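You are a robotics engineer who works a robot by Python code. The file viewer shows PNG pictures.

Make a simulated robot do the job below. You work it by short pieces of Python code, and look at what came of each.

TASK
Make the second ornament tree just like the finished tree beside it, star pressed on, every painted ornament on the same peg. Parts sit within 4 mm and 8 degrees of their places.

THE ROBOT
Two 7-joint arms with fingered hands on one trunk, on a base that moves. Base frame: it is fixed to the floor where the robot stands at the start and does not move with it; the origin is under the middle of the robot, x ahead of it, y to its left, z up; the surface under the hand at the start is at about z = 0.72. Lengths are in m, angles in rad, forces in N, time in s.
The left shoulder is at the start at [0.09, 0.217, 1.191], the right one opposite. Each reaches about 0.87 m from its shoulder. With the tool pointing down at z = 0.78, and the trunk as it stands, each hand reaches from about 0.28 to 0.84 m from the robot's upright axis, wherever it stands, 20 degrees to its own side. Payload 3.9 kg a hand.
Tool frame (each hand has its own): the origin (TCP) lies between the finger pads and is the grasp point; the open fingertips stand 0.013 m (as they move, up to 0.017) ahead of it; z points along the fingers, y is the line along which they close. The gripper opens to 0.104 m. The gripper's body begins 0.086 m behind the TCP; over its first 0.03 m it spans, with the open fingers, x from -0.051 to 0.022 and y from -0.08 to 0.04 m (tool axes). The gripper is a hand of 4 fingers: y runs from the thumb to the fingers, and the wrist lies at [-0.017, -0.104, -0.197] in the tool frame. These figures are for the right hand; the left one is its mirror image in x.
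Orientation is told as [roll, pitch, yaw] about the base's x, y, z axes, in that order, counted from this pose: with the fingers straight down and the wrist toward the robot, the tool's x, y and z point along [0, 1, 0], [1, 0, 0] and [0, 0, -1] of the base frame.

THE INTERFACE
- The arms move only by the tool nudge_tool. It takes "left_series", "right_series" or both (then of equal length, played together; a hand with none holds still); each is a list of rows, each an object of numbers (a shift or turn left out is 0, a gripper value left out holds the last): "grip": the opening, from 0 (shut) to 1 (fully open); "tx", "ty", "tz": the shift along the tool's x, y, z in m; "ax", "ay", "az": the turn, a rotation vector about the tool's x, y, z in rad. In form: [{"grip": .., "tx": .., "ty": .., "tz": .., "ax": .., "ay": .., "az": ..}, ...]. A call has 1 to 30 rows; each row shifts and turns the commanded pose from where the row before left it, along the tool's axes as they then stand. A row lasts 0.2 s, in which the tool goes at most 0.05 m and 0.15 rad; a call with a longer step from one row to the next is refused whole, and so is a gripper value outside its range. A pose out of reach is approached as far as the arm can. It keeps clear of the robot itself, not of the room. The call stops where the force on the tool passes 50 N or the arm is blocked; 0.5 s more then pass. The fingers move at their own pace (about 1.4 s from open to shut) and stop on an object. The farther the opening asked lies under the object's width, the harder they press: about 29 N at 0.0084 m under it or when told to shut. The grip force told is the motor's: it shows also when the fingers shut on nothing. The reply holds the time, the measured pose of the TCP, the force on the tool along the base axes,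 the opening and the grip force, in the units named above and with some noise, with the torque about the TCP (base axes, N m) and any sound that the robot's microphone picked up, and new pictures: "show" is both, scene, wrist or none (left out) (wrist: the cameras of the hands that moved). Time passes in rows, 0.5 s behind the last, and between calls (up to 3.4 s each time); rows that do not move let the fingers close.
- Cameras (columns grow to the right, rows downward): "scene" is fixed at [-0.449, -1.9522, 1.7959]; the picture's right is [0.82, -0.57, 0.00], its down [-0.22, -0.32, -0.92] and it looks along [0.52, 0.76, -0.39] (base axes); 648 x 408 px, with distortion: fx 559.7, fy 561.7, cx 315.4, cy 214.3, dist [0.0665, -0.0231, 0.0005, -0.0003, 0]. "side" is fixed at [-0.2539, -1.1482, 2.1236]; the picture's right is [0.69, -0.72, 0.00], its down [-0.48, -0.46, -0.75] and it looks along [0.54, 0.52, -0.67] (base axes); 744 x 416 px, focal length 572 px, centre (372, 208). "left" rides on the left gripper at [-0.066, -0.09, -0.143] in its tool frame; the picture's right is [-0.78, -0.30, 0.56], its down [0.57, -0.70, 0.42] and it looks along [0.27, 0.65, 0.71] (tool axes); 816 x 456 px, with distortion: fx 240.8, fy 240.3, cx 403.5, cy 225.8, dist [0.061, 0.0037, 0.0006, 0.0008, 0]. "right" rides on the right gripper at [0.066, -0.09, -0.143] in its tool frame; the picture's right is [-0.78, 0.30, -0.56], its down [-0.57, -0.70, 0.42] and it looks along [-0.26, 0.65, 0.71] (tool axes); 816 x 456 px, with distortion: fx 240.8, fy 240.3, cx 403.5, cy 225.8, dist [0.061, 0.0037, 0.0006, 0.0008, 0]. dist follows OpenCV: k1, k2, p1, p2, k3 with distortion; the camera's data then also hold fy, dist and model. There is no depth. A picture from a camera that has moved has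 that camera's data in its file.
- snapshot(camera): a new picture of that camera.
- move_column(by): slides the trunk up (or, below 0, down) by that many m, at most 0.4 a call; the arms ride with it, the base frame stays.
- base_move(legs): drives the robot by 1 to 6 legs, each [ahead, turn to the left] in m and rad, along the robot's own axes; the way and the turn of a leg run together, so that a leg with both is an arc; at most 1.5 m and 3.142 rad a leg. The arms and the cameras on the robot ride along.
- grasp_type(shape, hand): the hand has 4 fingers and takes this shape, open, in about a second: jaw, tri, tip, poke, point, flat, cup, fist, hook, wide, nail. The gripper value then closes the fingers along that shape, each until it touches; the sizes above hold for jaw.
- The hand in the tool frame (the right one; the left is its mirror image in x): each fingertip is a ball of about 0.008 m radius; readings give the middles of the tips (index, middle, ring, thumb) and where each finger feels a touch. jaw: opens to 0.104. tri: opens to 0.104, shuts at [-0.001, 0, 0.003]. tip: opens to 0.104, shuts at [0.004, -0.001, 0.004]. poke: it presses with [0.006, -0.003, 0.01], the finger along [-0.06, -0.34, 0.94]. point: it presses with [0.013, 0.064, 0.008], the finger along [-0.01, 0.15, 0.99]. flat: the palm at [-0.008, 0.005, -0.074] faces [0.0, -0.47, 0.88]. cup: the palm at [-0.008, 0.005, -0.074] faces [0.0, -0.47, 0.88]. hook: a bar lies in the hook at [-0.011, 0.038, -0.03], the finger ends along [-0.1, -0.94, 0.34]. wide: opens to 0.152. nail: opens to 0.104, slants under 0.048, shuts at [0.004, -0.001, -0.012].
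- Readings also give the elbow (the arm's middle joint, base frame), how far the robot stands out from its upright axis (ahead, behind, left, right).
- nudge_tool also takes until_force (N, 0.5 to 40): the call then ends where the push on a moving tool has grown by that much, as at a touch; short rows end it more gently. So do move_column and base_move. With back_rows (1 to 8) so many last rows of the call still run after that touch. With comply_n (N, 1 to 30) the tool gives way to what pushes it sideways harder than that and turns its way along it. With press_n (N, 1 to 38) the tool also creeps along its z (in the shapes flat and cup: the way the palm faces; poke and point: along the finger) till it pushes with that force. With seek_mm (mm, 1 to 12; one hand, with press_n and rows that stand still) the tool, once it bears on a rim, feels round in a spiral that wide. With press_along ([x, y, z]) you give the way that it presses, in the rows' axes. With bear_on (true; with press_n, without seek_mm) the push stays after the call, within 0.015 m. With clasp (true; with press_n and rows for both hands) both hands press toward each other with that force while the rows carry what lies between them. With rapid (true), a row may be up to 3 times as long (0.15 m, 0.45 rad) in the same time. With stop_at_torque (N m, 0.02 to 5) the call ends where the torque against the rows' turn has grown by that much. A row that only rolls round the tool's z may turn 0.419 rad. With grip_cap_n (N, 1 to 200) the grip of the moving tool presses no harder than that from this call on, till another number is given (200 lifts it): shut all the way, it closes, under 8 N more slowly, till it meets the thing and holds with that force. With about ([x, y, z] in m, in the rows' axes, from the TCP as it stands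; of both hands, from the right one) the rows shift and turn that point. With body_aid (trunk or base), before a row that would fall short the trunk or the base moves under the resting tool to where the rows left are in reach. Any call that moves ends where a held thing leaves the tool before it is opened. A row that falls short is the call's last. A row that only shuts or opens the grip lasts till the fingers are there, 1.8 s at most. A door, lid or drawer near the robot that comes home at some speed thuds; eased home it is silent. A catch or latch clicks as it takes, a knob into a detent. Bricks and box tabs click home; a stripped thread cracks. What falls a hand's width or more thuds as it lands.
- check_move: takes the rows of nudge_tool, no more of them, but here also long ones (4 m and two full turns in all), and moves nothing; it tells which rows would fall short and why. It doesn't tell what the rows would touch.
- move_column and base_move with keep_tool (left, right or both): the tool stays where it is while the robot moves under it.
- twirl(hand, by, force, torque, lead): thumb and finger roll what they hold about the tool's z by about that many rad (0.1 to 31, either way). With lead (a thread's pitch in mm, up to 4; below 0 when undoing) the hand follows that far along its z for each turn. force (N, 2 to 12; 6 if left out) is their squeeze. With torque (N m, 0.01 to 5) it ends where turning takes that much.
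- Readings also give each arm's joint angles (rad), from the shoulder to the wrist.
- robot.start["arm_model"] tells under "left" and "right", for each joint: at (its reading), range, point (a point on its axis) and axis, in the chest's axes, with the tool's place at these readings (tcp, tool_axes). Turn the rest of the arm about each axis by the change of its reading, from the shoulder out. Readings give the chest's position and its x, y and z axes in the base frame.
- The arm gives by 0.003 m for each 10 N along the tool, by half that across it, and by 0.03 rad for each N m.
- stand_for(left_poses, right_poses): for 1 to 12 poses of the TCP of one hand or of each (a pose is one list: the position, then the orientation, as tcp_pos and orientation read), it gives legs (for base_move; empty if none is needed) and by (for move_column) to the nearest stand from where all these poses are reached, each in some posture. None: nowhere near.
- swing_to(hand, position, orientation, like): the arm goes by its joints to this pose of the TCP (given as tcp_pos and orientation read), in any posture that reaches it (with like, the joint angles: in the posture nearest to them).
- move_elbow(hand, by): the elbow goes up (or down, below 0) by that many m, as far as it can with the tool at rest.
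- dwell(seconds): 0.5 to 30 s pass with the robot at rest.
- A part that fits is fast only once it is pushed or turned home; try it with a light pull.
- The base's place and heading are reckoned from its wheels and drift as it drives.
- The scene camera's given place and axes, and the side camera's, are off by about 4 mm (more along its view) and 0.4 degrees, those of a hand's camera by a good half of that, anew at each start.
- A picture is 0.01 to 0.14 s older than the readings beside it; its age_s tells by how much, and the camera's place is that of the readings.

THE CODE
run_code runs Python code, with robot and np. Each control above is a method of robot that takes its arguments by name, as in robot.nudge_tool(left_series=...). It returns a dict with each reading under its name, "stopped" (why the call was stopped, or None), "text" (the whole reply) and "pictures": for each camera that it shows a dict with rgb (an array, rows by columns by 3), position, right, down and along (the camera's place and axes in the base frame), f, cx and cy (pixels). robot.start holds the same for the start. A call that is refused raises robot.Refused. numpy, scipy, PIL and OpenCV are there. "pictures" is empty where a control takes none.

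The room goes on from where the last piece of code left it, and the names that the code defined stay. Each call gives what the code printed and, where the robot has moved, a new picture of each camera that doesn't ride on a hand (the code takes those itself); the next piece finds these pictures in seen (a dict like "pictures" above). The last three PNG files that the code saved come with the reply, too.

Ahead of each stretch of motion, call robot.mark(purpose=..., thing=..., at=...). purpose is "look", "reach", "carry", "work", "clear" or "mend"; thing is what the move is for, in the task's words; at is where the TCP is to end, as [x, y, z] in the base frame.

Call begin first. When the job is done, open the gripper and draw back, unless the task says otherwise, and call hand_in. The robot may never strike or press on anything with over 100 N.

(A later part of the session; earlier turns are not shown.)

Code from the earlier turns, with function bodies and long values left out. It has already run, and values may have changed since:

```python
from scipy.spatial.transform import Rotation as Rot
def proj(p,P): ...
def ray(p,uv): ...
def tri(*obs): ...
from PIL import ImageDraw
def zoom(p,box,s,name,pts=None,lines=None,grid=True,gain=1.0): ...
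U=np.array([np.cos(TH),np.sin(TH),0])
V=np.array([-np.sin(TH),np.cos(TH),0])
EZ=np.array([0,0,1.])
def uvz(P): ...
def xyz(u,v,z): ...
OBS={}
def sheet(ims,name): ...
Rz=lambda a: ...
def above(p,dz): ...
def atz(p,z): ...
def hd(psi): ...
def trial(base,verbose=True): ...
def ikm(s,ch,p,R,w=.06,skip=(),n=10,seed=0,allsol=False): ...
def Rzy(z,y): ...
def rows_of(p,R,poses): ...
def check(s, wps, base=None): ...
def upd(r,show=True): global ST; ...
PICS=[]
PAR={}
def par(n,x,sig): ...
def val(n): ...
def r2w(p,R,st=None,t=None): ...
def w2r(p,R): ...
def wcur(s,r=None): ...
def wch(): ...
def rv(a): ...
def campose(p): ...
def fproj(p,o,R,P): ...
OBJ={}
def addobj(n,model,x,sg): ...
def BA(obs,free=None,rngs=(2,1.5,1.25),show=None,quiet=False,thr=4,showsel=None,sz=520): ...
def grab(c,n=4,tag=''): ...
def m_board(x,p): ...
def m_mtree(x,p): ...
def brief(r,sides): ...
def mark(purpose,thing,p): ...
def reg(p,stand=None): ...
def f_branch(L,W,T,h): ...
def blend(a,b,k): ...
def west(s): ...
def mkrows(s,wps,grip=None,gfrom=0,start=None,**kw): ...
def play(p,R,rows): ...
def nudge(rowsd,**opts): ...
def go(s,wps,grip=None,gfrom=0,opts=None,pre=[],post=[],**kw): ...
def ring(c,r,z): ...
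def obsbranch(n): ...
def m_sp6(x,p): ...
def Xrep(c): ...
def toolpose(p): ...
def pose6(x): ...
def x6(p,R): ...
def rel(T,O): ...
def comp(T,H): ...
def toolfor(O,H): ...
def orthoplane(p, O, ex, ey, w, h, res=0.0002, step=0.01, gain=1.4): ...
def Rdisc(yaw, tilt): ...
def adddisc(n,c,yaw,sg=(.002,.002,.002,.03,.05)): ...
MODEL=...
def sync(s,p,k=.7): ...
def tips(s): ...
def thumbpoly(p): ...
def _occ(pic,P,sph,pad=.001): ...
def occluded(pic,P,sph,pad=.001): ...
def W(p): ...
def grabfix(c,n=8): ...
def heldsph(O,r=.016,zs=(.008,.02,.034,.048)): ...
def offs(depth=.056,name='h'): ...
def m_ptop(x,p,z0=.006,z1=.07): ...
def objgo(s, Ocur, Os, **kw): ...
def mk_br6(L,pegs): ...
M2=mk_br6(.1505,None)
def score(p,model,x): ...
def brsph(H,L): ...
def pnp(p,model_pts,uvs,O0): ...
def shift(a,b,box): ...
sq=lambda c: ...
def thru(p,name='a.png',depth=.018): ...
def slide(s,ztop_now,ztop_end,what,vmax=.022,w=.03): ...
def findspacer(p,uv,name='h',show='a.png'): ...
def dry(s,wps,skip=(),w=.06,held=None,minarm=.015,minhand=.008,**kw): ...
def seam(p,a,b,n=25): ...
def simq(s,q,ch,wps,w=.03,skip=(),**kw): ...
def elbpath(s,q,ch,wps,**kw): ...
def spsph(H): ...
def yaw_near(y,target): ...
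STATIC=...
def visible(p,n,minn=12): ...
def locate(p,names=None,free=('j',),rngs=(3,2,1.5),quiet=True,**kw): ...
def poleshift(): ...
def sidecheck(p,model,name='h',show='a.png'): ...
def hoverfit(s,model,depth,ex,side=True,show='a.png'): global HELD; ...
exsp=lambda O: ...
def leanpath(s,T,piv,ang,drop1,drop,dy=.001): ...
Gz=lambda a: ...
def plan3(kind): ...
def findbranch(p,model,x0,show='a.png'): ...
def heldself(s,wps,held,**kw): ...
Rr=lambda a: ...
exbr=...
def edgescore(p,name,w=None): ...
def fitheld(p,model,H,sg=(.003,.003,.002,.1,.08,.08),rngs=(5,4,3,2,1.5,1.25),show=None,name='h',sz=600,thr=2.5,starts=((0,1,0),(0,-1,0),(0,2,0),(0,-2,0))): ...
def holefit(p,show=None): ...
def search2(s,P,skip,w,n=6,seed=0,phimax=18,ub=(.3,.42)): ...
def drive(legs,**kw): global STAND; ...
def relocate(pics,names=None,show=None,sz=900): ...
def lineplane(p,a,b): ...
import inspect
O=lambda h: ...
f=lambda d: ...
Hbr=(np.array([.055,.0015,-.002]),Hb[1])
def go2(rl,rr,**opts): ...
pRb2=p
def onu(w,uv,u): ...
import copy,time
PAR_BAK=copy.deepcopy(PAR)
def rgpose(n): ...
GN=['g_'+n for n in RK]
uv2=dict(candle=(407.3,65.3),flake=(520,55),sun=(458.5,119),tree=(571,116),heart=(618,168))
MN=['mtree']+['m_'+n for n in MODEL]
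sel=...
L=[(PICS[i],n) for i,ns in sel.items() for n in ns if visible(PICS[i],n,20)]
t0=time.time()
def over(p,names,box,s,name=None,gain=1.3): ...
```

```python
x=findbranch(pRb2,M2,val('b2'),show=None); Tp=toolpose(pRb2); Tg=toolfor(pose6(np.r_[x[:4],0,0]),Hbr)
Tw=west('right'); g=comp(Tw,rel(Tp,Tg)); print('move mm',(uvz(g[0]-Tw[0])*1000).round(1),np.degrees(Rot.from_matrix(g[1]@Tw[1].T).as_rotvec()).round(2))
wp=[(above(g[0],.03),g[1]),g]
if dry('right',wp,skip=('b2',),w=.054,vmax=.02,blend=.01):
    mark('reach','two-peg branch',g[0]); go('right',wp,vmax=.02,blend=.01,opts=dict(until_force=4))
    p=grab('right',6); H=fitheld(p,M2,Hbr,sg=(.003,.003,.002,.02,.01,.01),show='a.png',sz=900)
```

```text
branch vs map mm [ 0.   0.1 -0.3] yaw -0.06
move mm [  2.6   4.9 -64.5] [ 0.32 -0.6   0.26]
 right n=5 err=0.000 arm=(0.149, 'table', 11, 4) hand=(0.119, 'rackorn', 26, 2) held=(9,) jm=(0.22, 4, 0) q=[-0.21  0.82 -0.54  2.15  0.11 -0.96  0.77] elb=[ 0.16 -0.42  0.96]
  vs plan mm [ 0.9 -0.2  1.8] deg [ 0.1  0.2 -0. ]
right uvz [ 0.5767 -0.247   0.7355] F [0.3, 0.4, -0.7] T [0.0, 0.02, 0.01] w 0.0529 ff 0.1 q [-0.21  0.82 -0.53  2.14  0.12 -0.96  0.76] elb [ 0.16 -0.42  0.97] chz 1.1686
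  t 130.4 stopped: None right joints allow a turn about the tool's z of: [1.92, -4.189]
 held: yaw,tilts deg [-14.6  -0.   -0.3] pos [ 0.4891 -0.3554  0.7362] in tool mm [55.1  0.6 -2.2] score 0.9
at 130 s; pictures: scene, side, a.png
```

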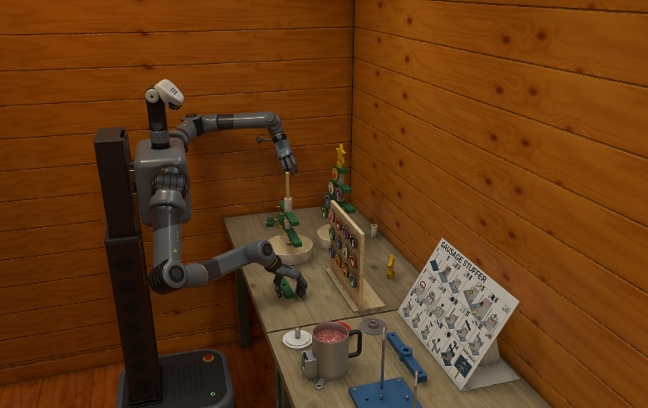

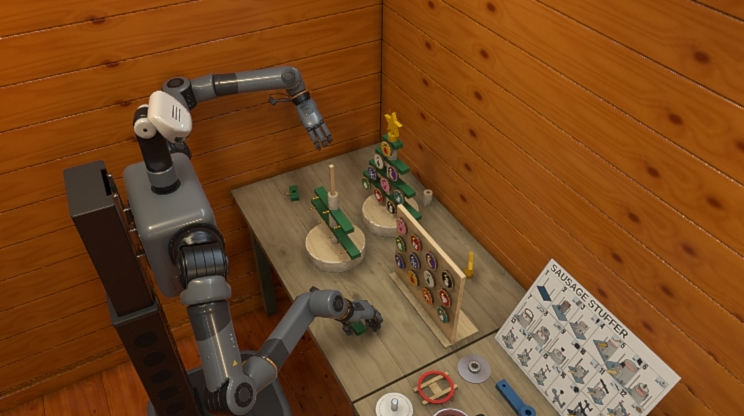

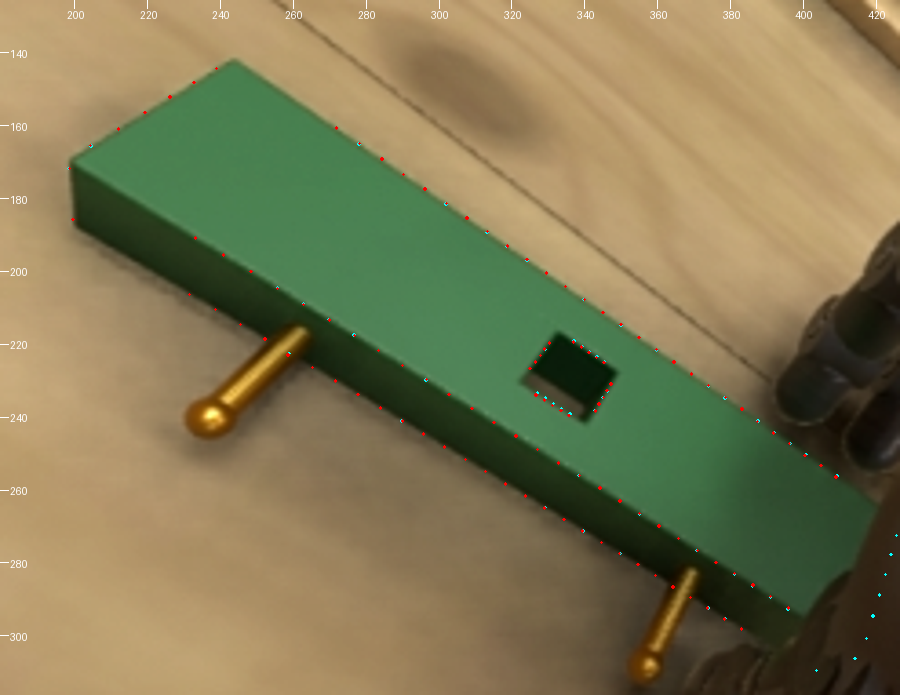

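```python
pRpeg=p; xRpeg=val('h').copy()
r=nudge({'right':[{'grip':0},{},{}]},grip_cap_n=29); tips('right')
p=grab('right',6); HELD=fitheld(p,M2,H,show='a.png',sz=900)
for n in ['b2']: STATIC.remove(n); del OBS[n]
Tw=west('right'); Oh=(atz(val('pole'),val('pole')[2]+.018+.012),Rz(val('pole')[3])); Th=toolfor(Oh,HELD)
wp=[(above(Tw[0],.05)+U*.005,Tw[1]),(xyz(.64,-.24,.93),Th[1]),(xyz(.67,-.13,1.115),Th[1]),(above(Th[0],.012)-V*.035,Th[1]),Th]
kw=dict(vmax=.04,blend=.05); print(dry('right',wp,w=.032,held=brsph(HELD,.15),**kw)); heldself('right',wp,brsph(HELD,.15),**kw)
```

```text
vs plan mm [ 0.6 -0.   1.3] deg [ 0.1  0.1 -0. ]
right uvz [ 0.5767 -0.2469  0.7357] F [0.4, -0.3, 1.0] T [0.0, 0.05, 0.02] w 0.0234 ff 28.8 q [-0.21  0.82 -0.53  2.14  0.12 -0.96  0.76] elb [ 0.16 -0.42  0.97] chz 1.1686
  t 132.4 stopped: None left_mean force: [0.08, -0.01, -0.11] right_mean force: [-0.08, -0.05, 0.06] right_touch: [[0.0076, 0.0149, 0.0042], [-0.0113, 0.0159, 0.0041], -, [-0.0007, -0.0167, 0.0024]] right joints allow a turn about the tool's z of: [1.92, -4.189]
  tips [[0.009, 0.0209, 0.0039], [-0.011, 0.0206, 0.0036], [-0.0314, 0.0137, 0.0006], [-0.0014, -0.0224, 0.0013]] ['right_touch: [[0.0076, 0.0149, 0.0042], [-0.0113, 0.0159, 0.0041], None, [-0.0007, -0.0167, 0.0024]]']
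 held: yaw,tilts deg [-12.    0.1   0.7] pos [ 0.4883 -0.3563  0.7366] in tool mm [54.  -0.1 -2.3] score 0.91
 right n=16 err=0.000 arm=(0.17, 'cup', 5, 7) hand=(0.043, 'pole', 7, 15) held=(0.009, 'pole', 9, 15) jm=(0.16, 4, 4) q=[ 1.56  0.78 -1.12  2.1   1.11 -1.71  1.62] elb=[ 0.49 -0.33  1.23]
True
  held vs own body 0.149; vs other arm 0.133
at 132 s; pictures: scene, side, a.png
```

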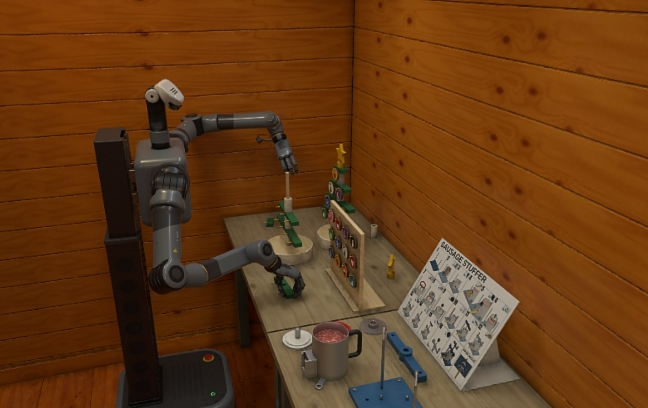

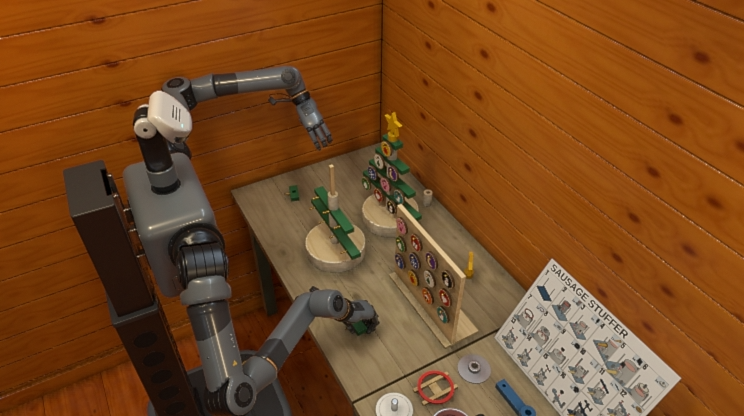

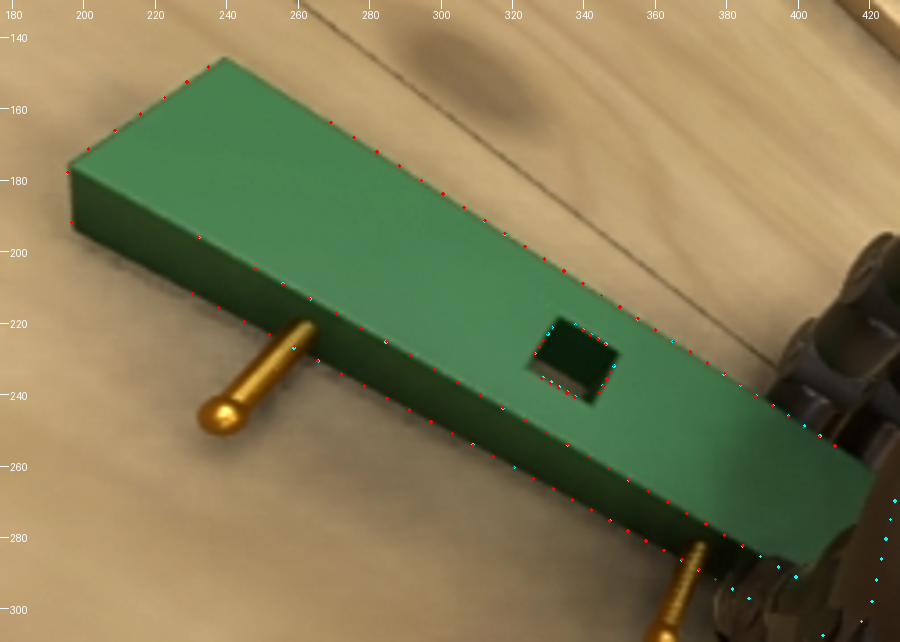

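```python
Oh=(atz(val('pole'),val('pole')[2]+.018+.014),Rz(val('pole')[3])); Th=toolfor(Oh,HELD)
wp=[(above(Tw[0],.05)+U*.005,Tw[1]),(xyz(.64,-.24,.93),Th[1]),(xyz(.67,-.135,1.13),Th[1]),(above(Th[0],.022)-V*.03,Th[1]),Th]
if dry('right',wp,w=.032,held=brsph(HELD,.15),**kw):
    mark('carry','two-peg branch',Th[0]); go('right',wp,**kw)
    p=grab('right',6,'hover b2'); PAR[p['id']]['s'][:]=[.002]*3+[.003]*3
    over(p,STATIC+GN+['polel','ptop'],(0,0,816,456),1.7,'b.png')
    HELD=fitheld(p,M2,HELD,show='a.png',sz=900); offs(.018)
```

```text
right n=17 err=0.000 arm=(0.171, 'cup', 5, 8) hand=(0.044, 'pole', 7, 16) held=(0.011, 'pole', 9, 16) jm=(0.16, 4, 4) q=[ 1.57  0.78 -1.12  2.1   1.11 -1.71  1.62] elb=[ 0.49 -0.33  1.23]
  vs plan mm [-2.8  1.2 -1.7] deg [-0.3  0.   0.2]
right uvz [0.6532 0.0194 1.1088] F [0.0, 0.3, 0.4] T [-0.05, 0.01, 0.0] w 0.0228 ff 28.9 q [ 1.49  0.74 -1.05  2.1   1.06 -1.78  1.59] elb [ 0.49 -0.33  1.21] chz 1.1681
  t 136.2 stopped: None right_touch: [[0.0096, 0.0159, 0.0045], [-0.0111, 0.0158, 0.0047], -, [0.0016, -0.0154, 0.003]] right joints allow a turn about the tool's z of: [1.92, -4.014]
 held: yaw,tilts deg [-21.1  -1.3   0.6] pos [ 0.6518 -0.128   1.1106] in tool mm [55.1  2.3 -0.4] score 0.88
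 hole mouth - pole top, uvz mm [ 0.2  1.6 11.3] yaw diff -1.8 tilt [-1.3  0.6]
at 136 s; pictures: scene, side, b.png, a.png
```

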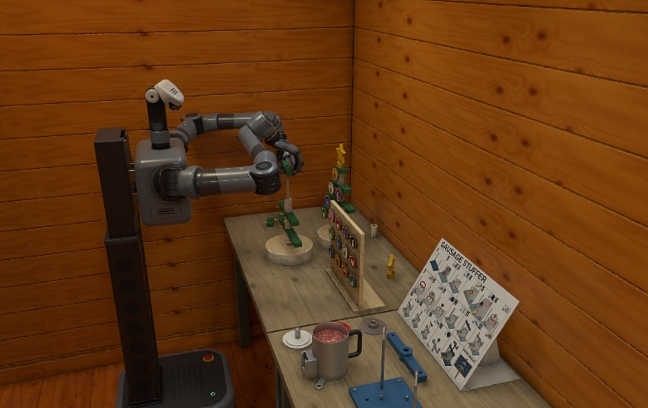

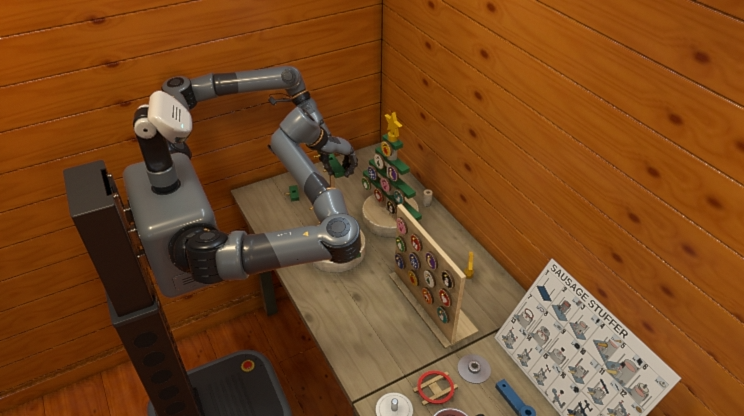

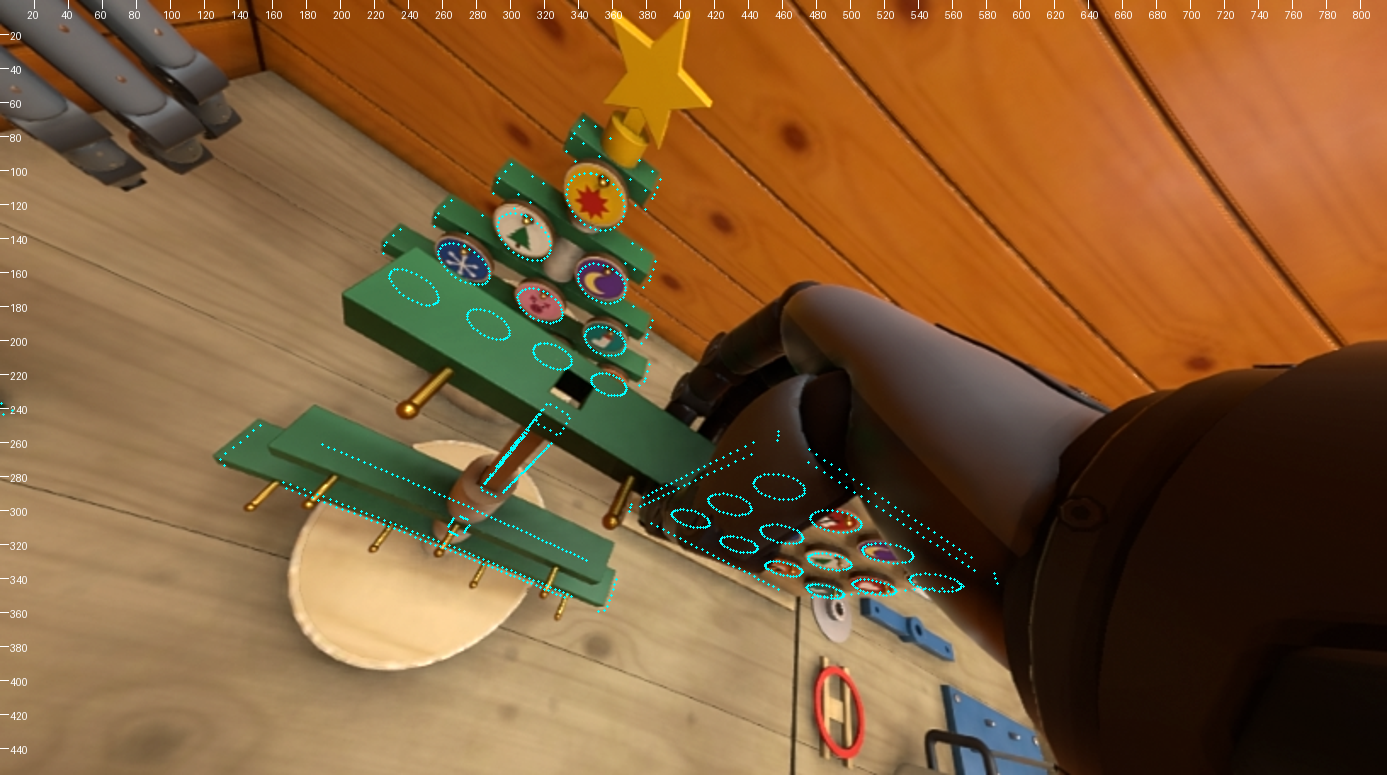

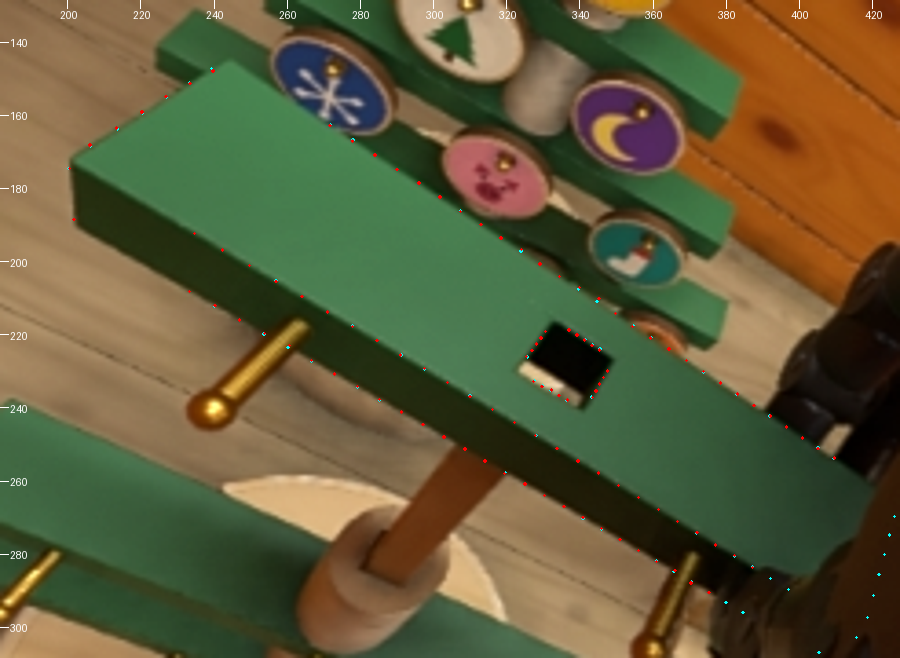

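```python
Oc=comp(toolpose(p),HELD); p['extra']=[exbr(.15)(Oc)]
locate(p,STATIC+['polel'],rngs=(4,3,2,1.5)); locate(p,STATIC+['polel'],rngs=(1.5,1.25),show='b.png',sz=1000); p['extra']=[]
HELD=fitheld(p,M2,HELD,rngs=(2,1.5,1.25)); offs(.018); xh=val('h').copy()
pl=grab('left',6); locate(pl); over(pl,['h','polel','ptop','t4'],(200,0,520,200),4,'a.png')
```

```text
located by ['rack', 'mtree', 'm_sun', 'm_moon', 'm_sock', 'm_flake', 'm_pig', 'm_tree', 't4', 'polel'] jitter [ 1.1  3.4  1.7 -0.1 -1.1  0.2]
 located by ['rack', 'mtree', 'm_sun', 'm_moon', 'm_sock', 'm_flake', 'm_pig', 'm_tree', 't4', 'polel'] jitter [ 1.1  3.3  1.5  0.3 -1.   0.2]
 held: yaw,tilts deg [-21.2  -1.4   0.6] pos [ 0.6497 -0.1308  1.1087] in tool mm [55.1  2.3 -0.4] score 0.89
 hole mouth - pole top, uvz mm [-0.9 -1.7  9.4] yaw diff -1.8 tilt [-1.4  0.6]
 located by ['rack', 'm_bell', 'm_heart', 'b1', 't4'] jitter [ 1.4  0.6 -0.3 -2.5 -0.7  0.1]
at 136 s; pictures: b.png, a.png
```

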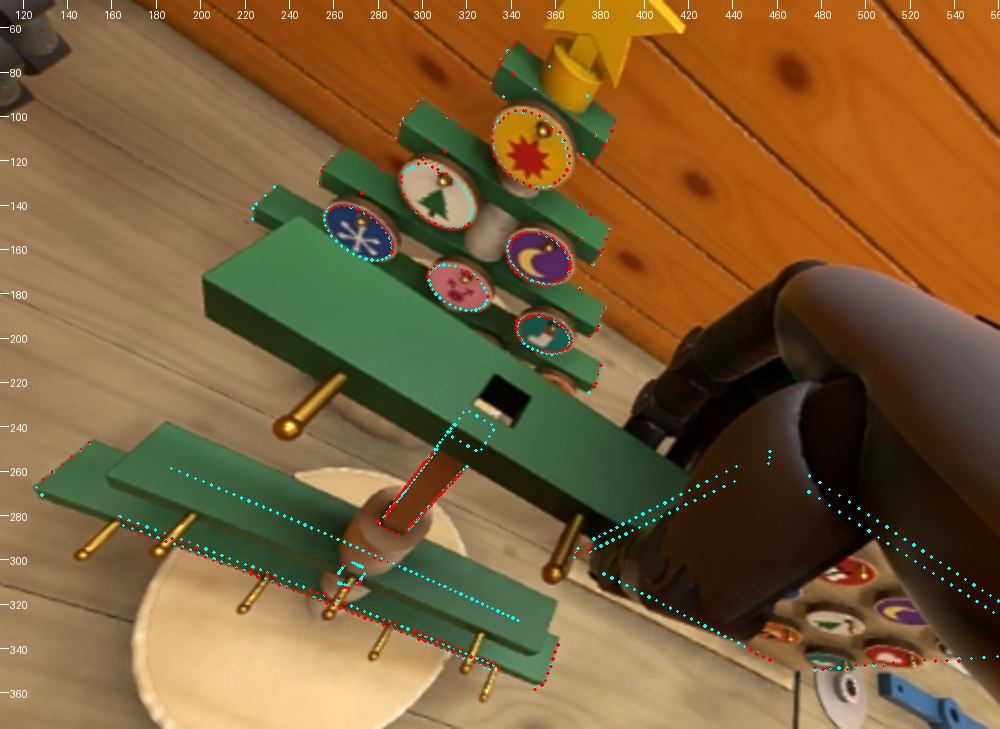

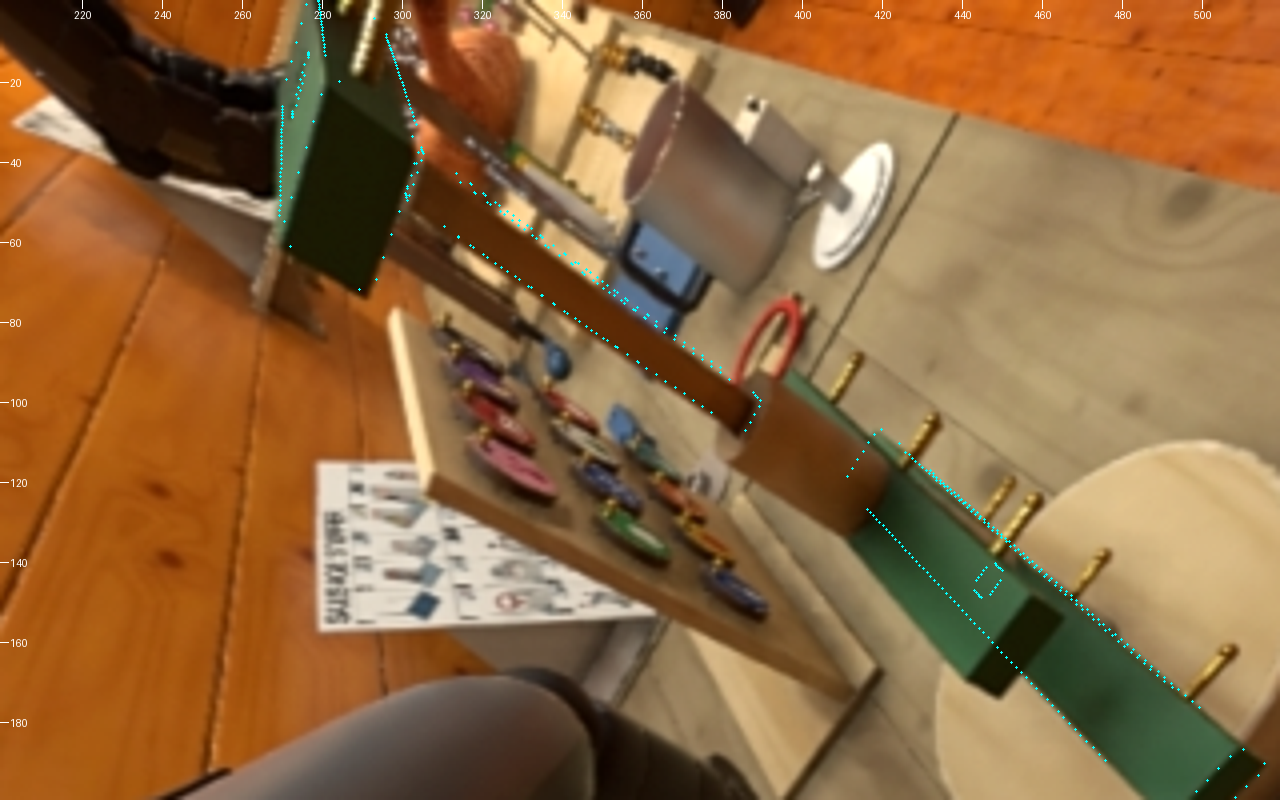

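```python
pl['extra']=[exbr(.15)(pose6(xh))]
locate(pl,['rack','b1','t4','polel'],rngs=(2.5,2,1.5,1.25)); pl['extra']=[]
addobj('h',M2,xh,(.003,.003,.002,.1,.08,.08))
BA([(p,'h'),(pl,'h')],free=['h'],rngs=(2,1.5,1.25),quiet=False,thr=2.5); offs(.018)
over(pl,['h','polel'],(250,0,400,120),8,'a.png'); 
over(p,['h','ptop','polel'],(300,200,370,270),12,'b.png',gain=1.6)
```

```text
located by ['rack', 'b1', 't4', 'polel'] jitter [ 2.  -1.3 -1.6  1.3  0.8 -0.6]
h [ 0.6493 -0.1306  1.1095 -0.3741 -0.0299  0.0115] sd [0.0001 0.0001 0.0001 0.0012 0.0014 0.0026]
j61:h:108:0.14 j62:h:97:0.61
 hole mouth - pole top, uvz mm [-1.4 -1.8 10.2] yaw diff -2.1 tilt [-1.7  0.7]
at 136 s; pictures: a.png, b.png
```

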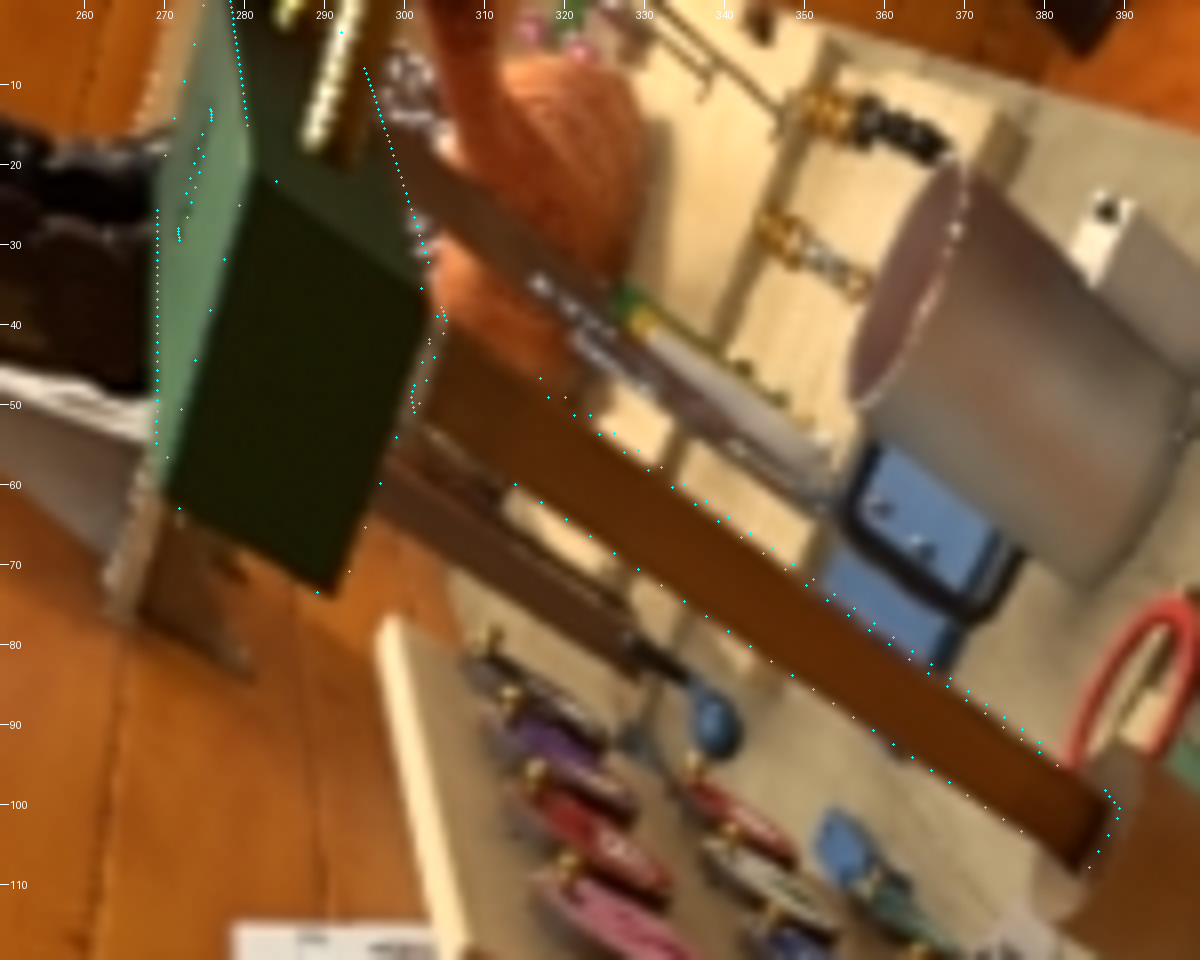

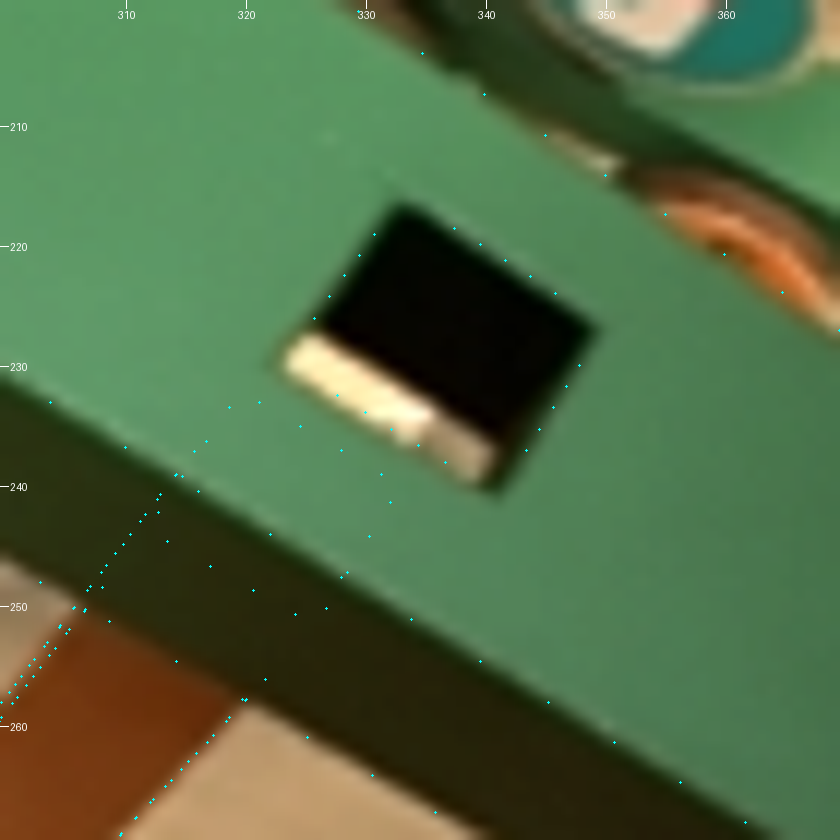

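```python
Ocur=blend(pose6(val('h')),pose6(xh),.3); zt=val('pole')[2]; yaw=val('pole')[3]
O=lambda h:(atz(val('pole'),zt+.018+h),Rz(yaw))
mark('carry','two-peg branch',toolfor(O(-.024),HELD)[0])
r=objgo('right',Ocur,[O(.006),O(.003),O(-.024)],vmax=.005,wmax=.03,blend=.002,opts=dict(until_force=3))
p=grab('right',6,'in b2'); PAR[p['id']]['s'][:]=[.002]*3+[.003]*3; val(p['id'])[:]=val('j61')
Oc=comp(toolpose(p),HELD); p['extra']=[exbr(.15)(Oc)]; locate(p,STATIC+['polel']); p['extra']=[]
HELD=fitheld(p,M2,HELD,rngs=(4,3,2,1.5,1.25),show='a.png',sz=900); offs(.018)
```

```text
vs plan mm [-0.8  0.2 -0.7] deg [ 0.2  0.  -0. ]
right uvz [0.6572 0.02   1.0736] F [-0.6, 0.9, 0.0] T [-0.03, 0.0, -0.04] w 0.0228 ff 29.2 q [ 1.41  0.76 -1.1   2.14  0.96 -1.69  1.6 ] elb [ 0.49 -0.34  1.19] chz 1.1705
  t 138.6 stopped: None right_touch: [[0.0089, 0.015, 0.004], [-0.0107, 0.016, 0.0039], -, [0.0003, -0.0156, 0.0027]] right joints allow a turn about the tool's z of: [1.92, -4.189]
 located by ['rack', 'mtree', 'm_sun', 'm_moon', 'm_sock', 'm_house', 'm_flake', 'm_pig', 'm_tree', 't4', 'polel'] jitter [ 1.2  2.4  1.9  1.5 -1.3 -1.2]
 held: yaw,tilts deg [-19.8  -0.   -0.1] pos [ 0.6515 -0.1296  1.0754] in tool mm [55.6  2.3 -0.4] score 0.82
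 hole mouth - pole top, uvz mm [  0.5   0.4 -23.9] yaw diff -0.5 tilt [-0.  -0.1]
at 139 s; pictures: scene, side, a.png
```

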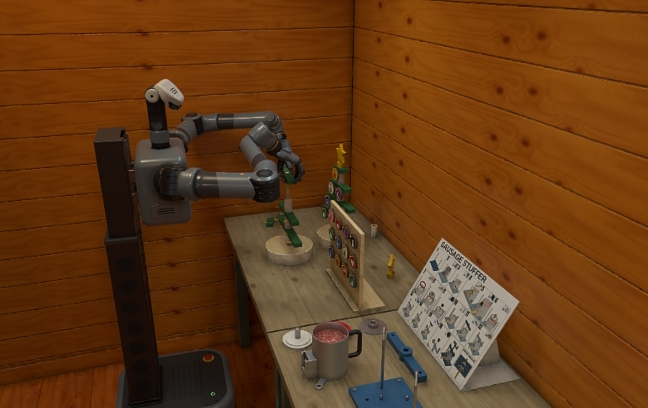

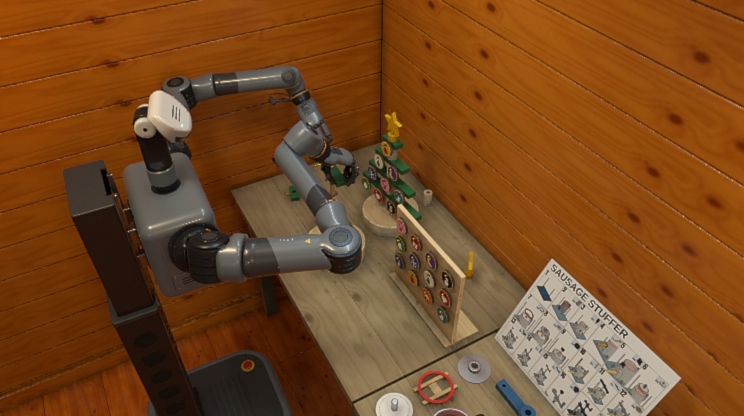

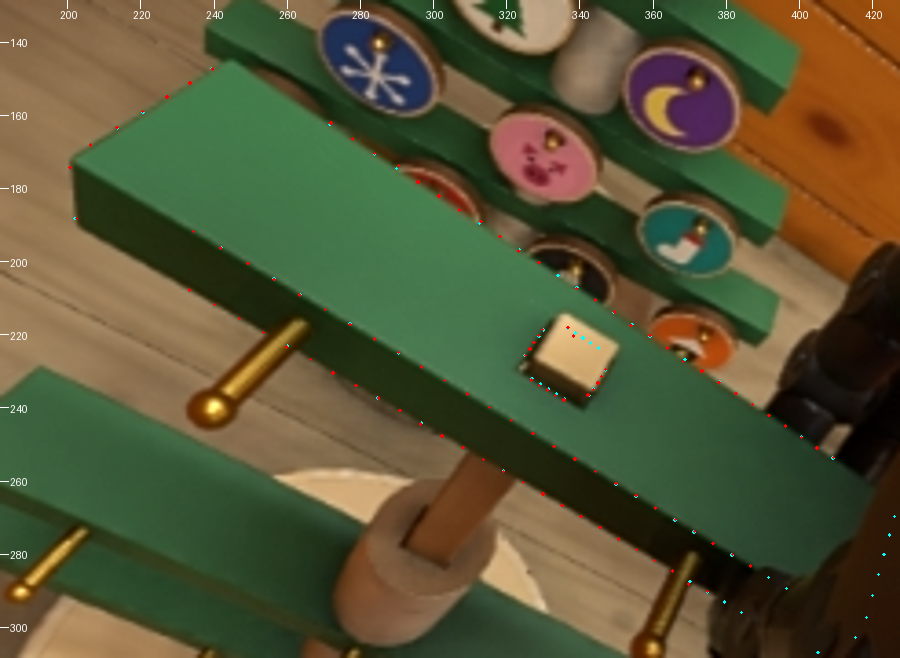

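```python
slide('right',val('h')[2],.988,'two-peg branch')
p=grab('right',6,'seat b2'); PAR[p['id']]['s'][:]=[.002]*3+[.003]*3; val(p['id'])[:]=val('j61')
Oc=comp(toolpose(p),HELD); p['extra']=[exbr(.15)(Oc)]; STACK=.988; locate(p,STATIC+['polel','ptop']); p['extra']=[]
HELD=fitheld(p,M2,HELD,rngs=(4,3,2,1.5,1.25)); offs(.018); zoom(p,(0,0,816,456),1.7,'a.png',gain=1.3)
```

```text
right n=6 err=0.000 arm=(0.113, 'pole', 12, 5) hand=(0.024, 'pole', 10, 5) held=(9,) jm=(0.34, 6, 0) q=[ 1.29  0.75 -1.25  2.14  0.78 -1.58  1.65] elb=[ 0.48 -0.34  1.15]
  vs plan mm [-0.5 -0.9 -0.5] deg [0.  0.1 0. ]
right uvz [0.6572 0.0189 0.9912] F [0.9, 0.7, -1.2] T [-0.01, 0.02, 0.05] w 0.0228 ff 28.9 q [ 1.28  0.74 -1.25  2.14  0.76 -1.58  1.65] elb [ 0.48 -0.34  1.15] chz 1.1748
  t 140.2 stopped: None right_touch: [[0.0093, 0.0157, 0.0037], [-0.0111, 0.0158, 0.0045], -, [0.0012, -0.0165, 0.0034]] right joints allow a turn about the tool's z of: [1.396, -4.363]
  vs plan mm [-1.3 -1.4  1.3] deg [ 0.2 -0.1 -0.1]
right uvz [0.6562 0.0181 0.9848] F [0.4, -0.4, 0.5] T [0.06, 0.0, -0.01] w 0.0228 ff 28.9 q [ 1.27  0.74 -1.26  2.14  0.75 -1.58  1.66] elb [ 0.48 -0.34  1.14] chz 1.1747
  t 141.8 stopped: stopped in row 4 (right hand): the force on the tool changed by as much as was asked; the commanded pose now lies on the row's line, as far along as the tool got right_touch: [[0.0091, 0.0158, 0.0035], [-0.0116, 0.0159, 0.004], -, [-0.0005, -0.0158, 0.002]] right joints allow a turn about the tool's z of: [1.396, -4.363] stopped in row 4 (right hand): the force on the tool changed by as much as was asked; the commanded pose now lies on the row's line, as far along as the tool got
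 sank mm 89.3 expected 87.4
 located by ['rack', 'mtree', 'm_sun', 'm_moon', 'm_sock', 'm_house', 'm_snowman', 'm_bell', 'm_heart', 'm_flake', 'm_pig', 'm_tree', 't4', 'polel', 'ptop'] jitter [0.9 2.7 2.2 3.  1.6 0.9]
 held: yaw,tilts deg [-19.6   2.1  -0.9] pos [ 0.6518 -0.1299  0.9892] in tool mm [55.5  2.3 -2.7] score 0.75
 hole mouth - pole top, uvz mm [   0.9    0.9 -110.1] yaw diff -0.2 tilt [ 2.1 -0.9]
at 142 s; pictures: scene, side, a.png
```

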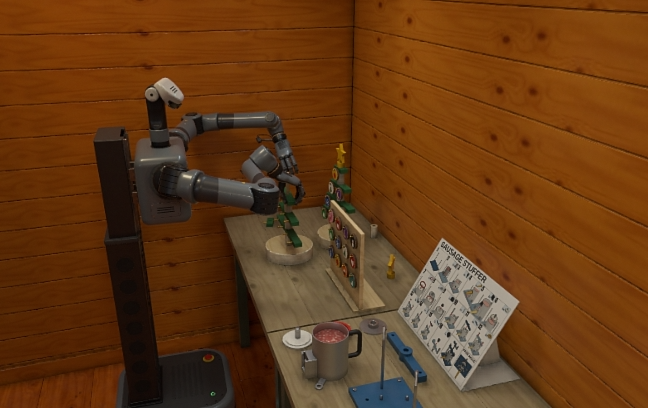

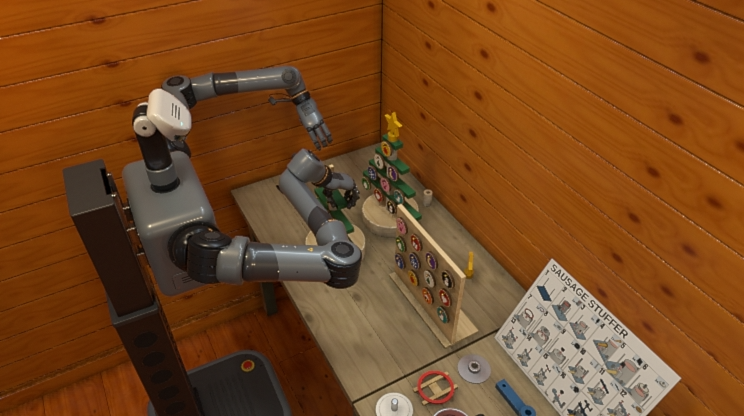

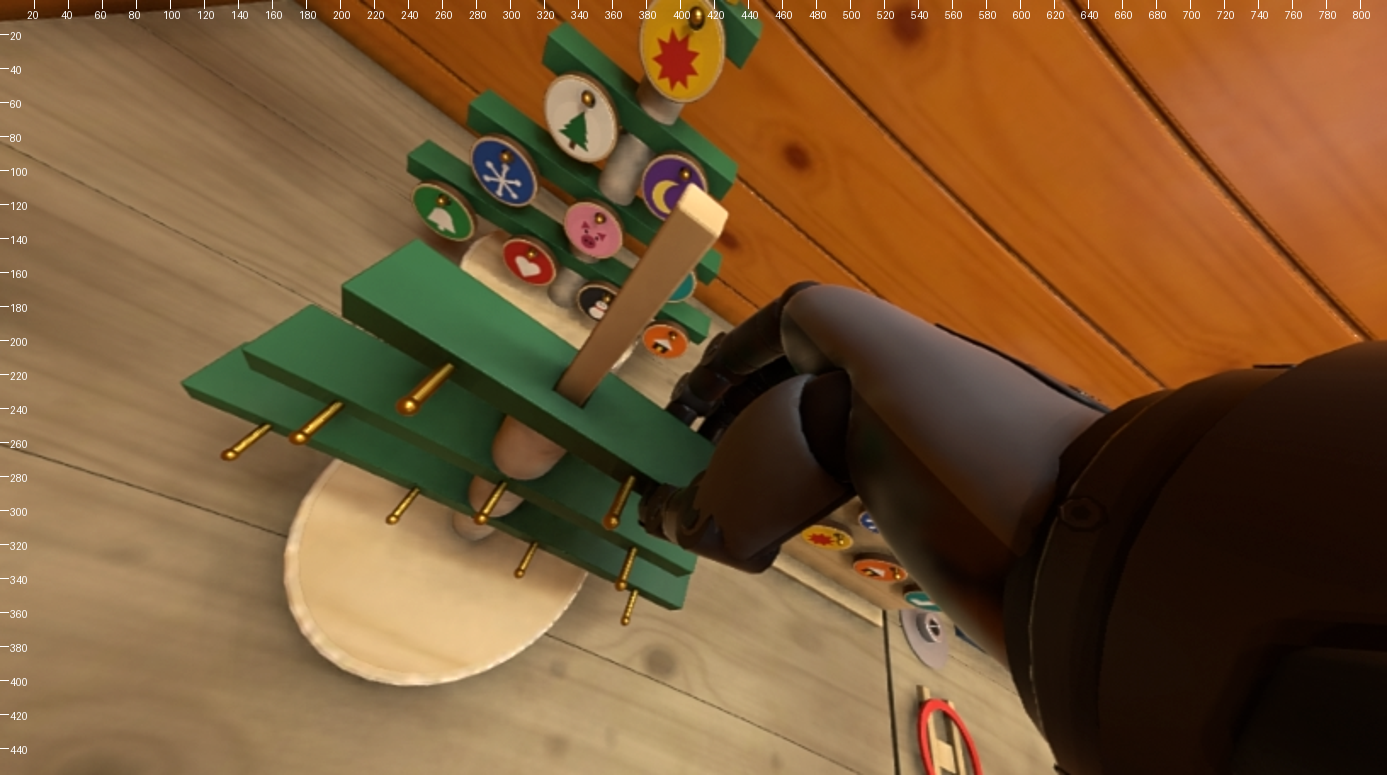

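```python
pH=[q for q in PICS if q['tag']=='hover b2'][0]; pseat=p
mt=val('mtree'); Rm=Rdisc(mt[3],0)
sd=grabfix('side'); sc=grabfix('scene')
ims=[orthoplane(W(pH),atz(mt,1.12),Rm[:,0],EZ,.12,.16,res=.00025),zoom(W(PICS[37]),(335,30,405,100),9,None,gain=1.5),zoom(W(PICS[36]),(225,185,285,245),9,None,gain=1.3)]
sheet(ims,'a.png')
sheet([zoom(W(sd),(455,240,490,285),14,None,gain=1.3),zoom(W(sc),(375,245,410,290),14,None,gain=1.3),zoom(W(sd),(375,105,410,150),14,None,gain=1.3)],'b.png')
print([(i,q['cam'],q['tag'],proj(W(q),xyz(.987,-.235,.78))[0].round()) for i,q in enumerate(PICS) if q['cam']=='right' or i in (33,35,37,38,40)])
```

```text
[(1, 'right', 'start', array([404., 221.])), (3, 'right', 'A', array([314., 159.])), (33, 'left', 'B', array([384., 127.])), (34, 'right', 'B', array([254., 217.])), (35, 'left', '', array([384., 127.])), (36, 'right', '', array([255., 216.])), (37, 'left', '', array([359.,  62.])), (38, 'left', '', array([328.,  40.])), (40, 'left', '', array([390., 134.])), (42, 'right', '', array([314., 158.])), (46, 'right', '', array([464.,  90.])), (47, 'right', '', array([495.,  65.])), (48, 'right', '', array([495.,  65.])), (49, 'right', 'hover b2', array([435., 247.])), (51, 'right', 'in b2', array([451., 249.])), (52, 'right', 'seat b2', array([475., 235.]))]
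at 142 s; pictures: a.png, b.png
```

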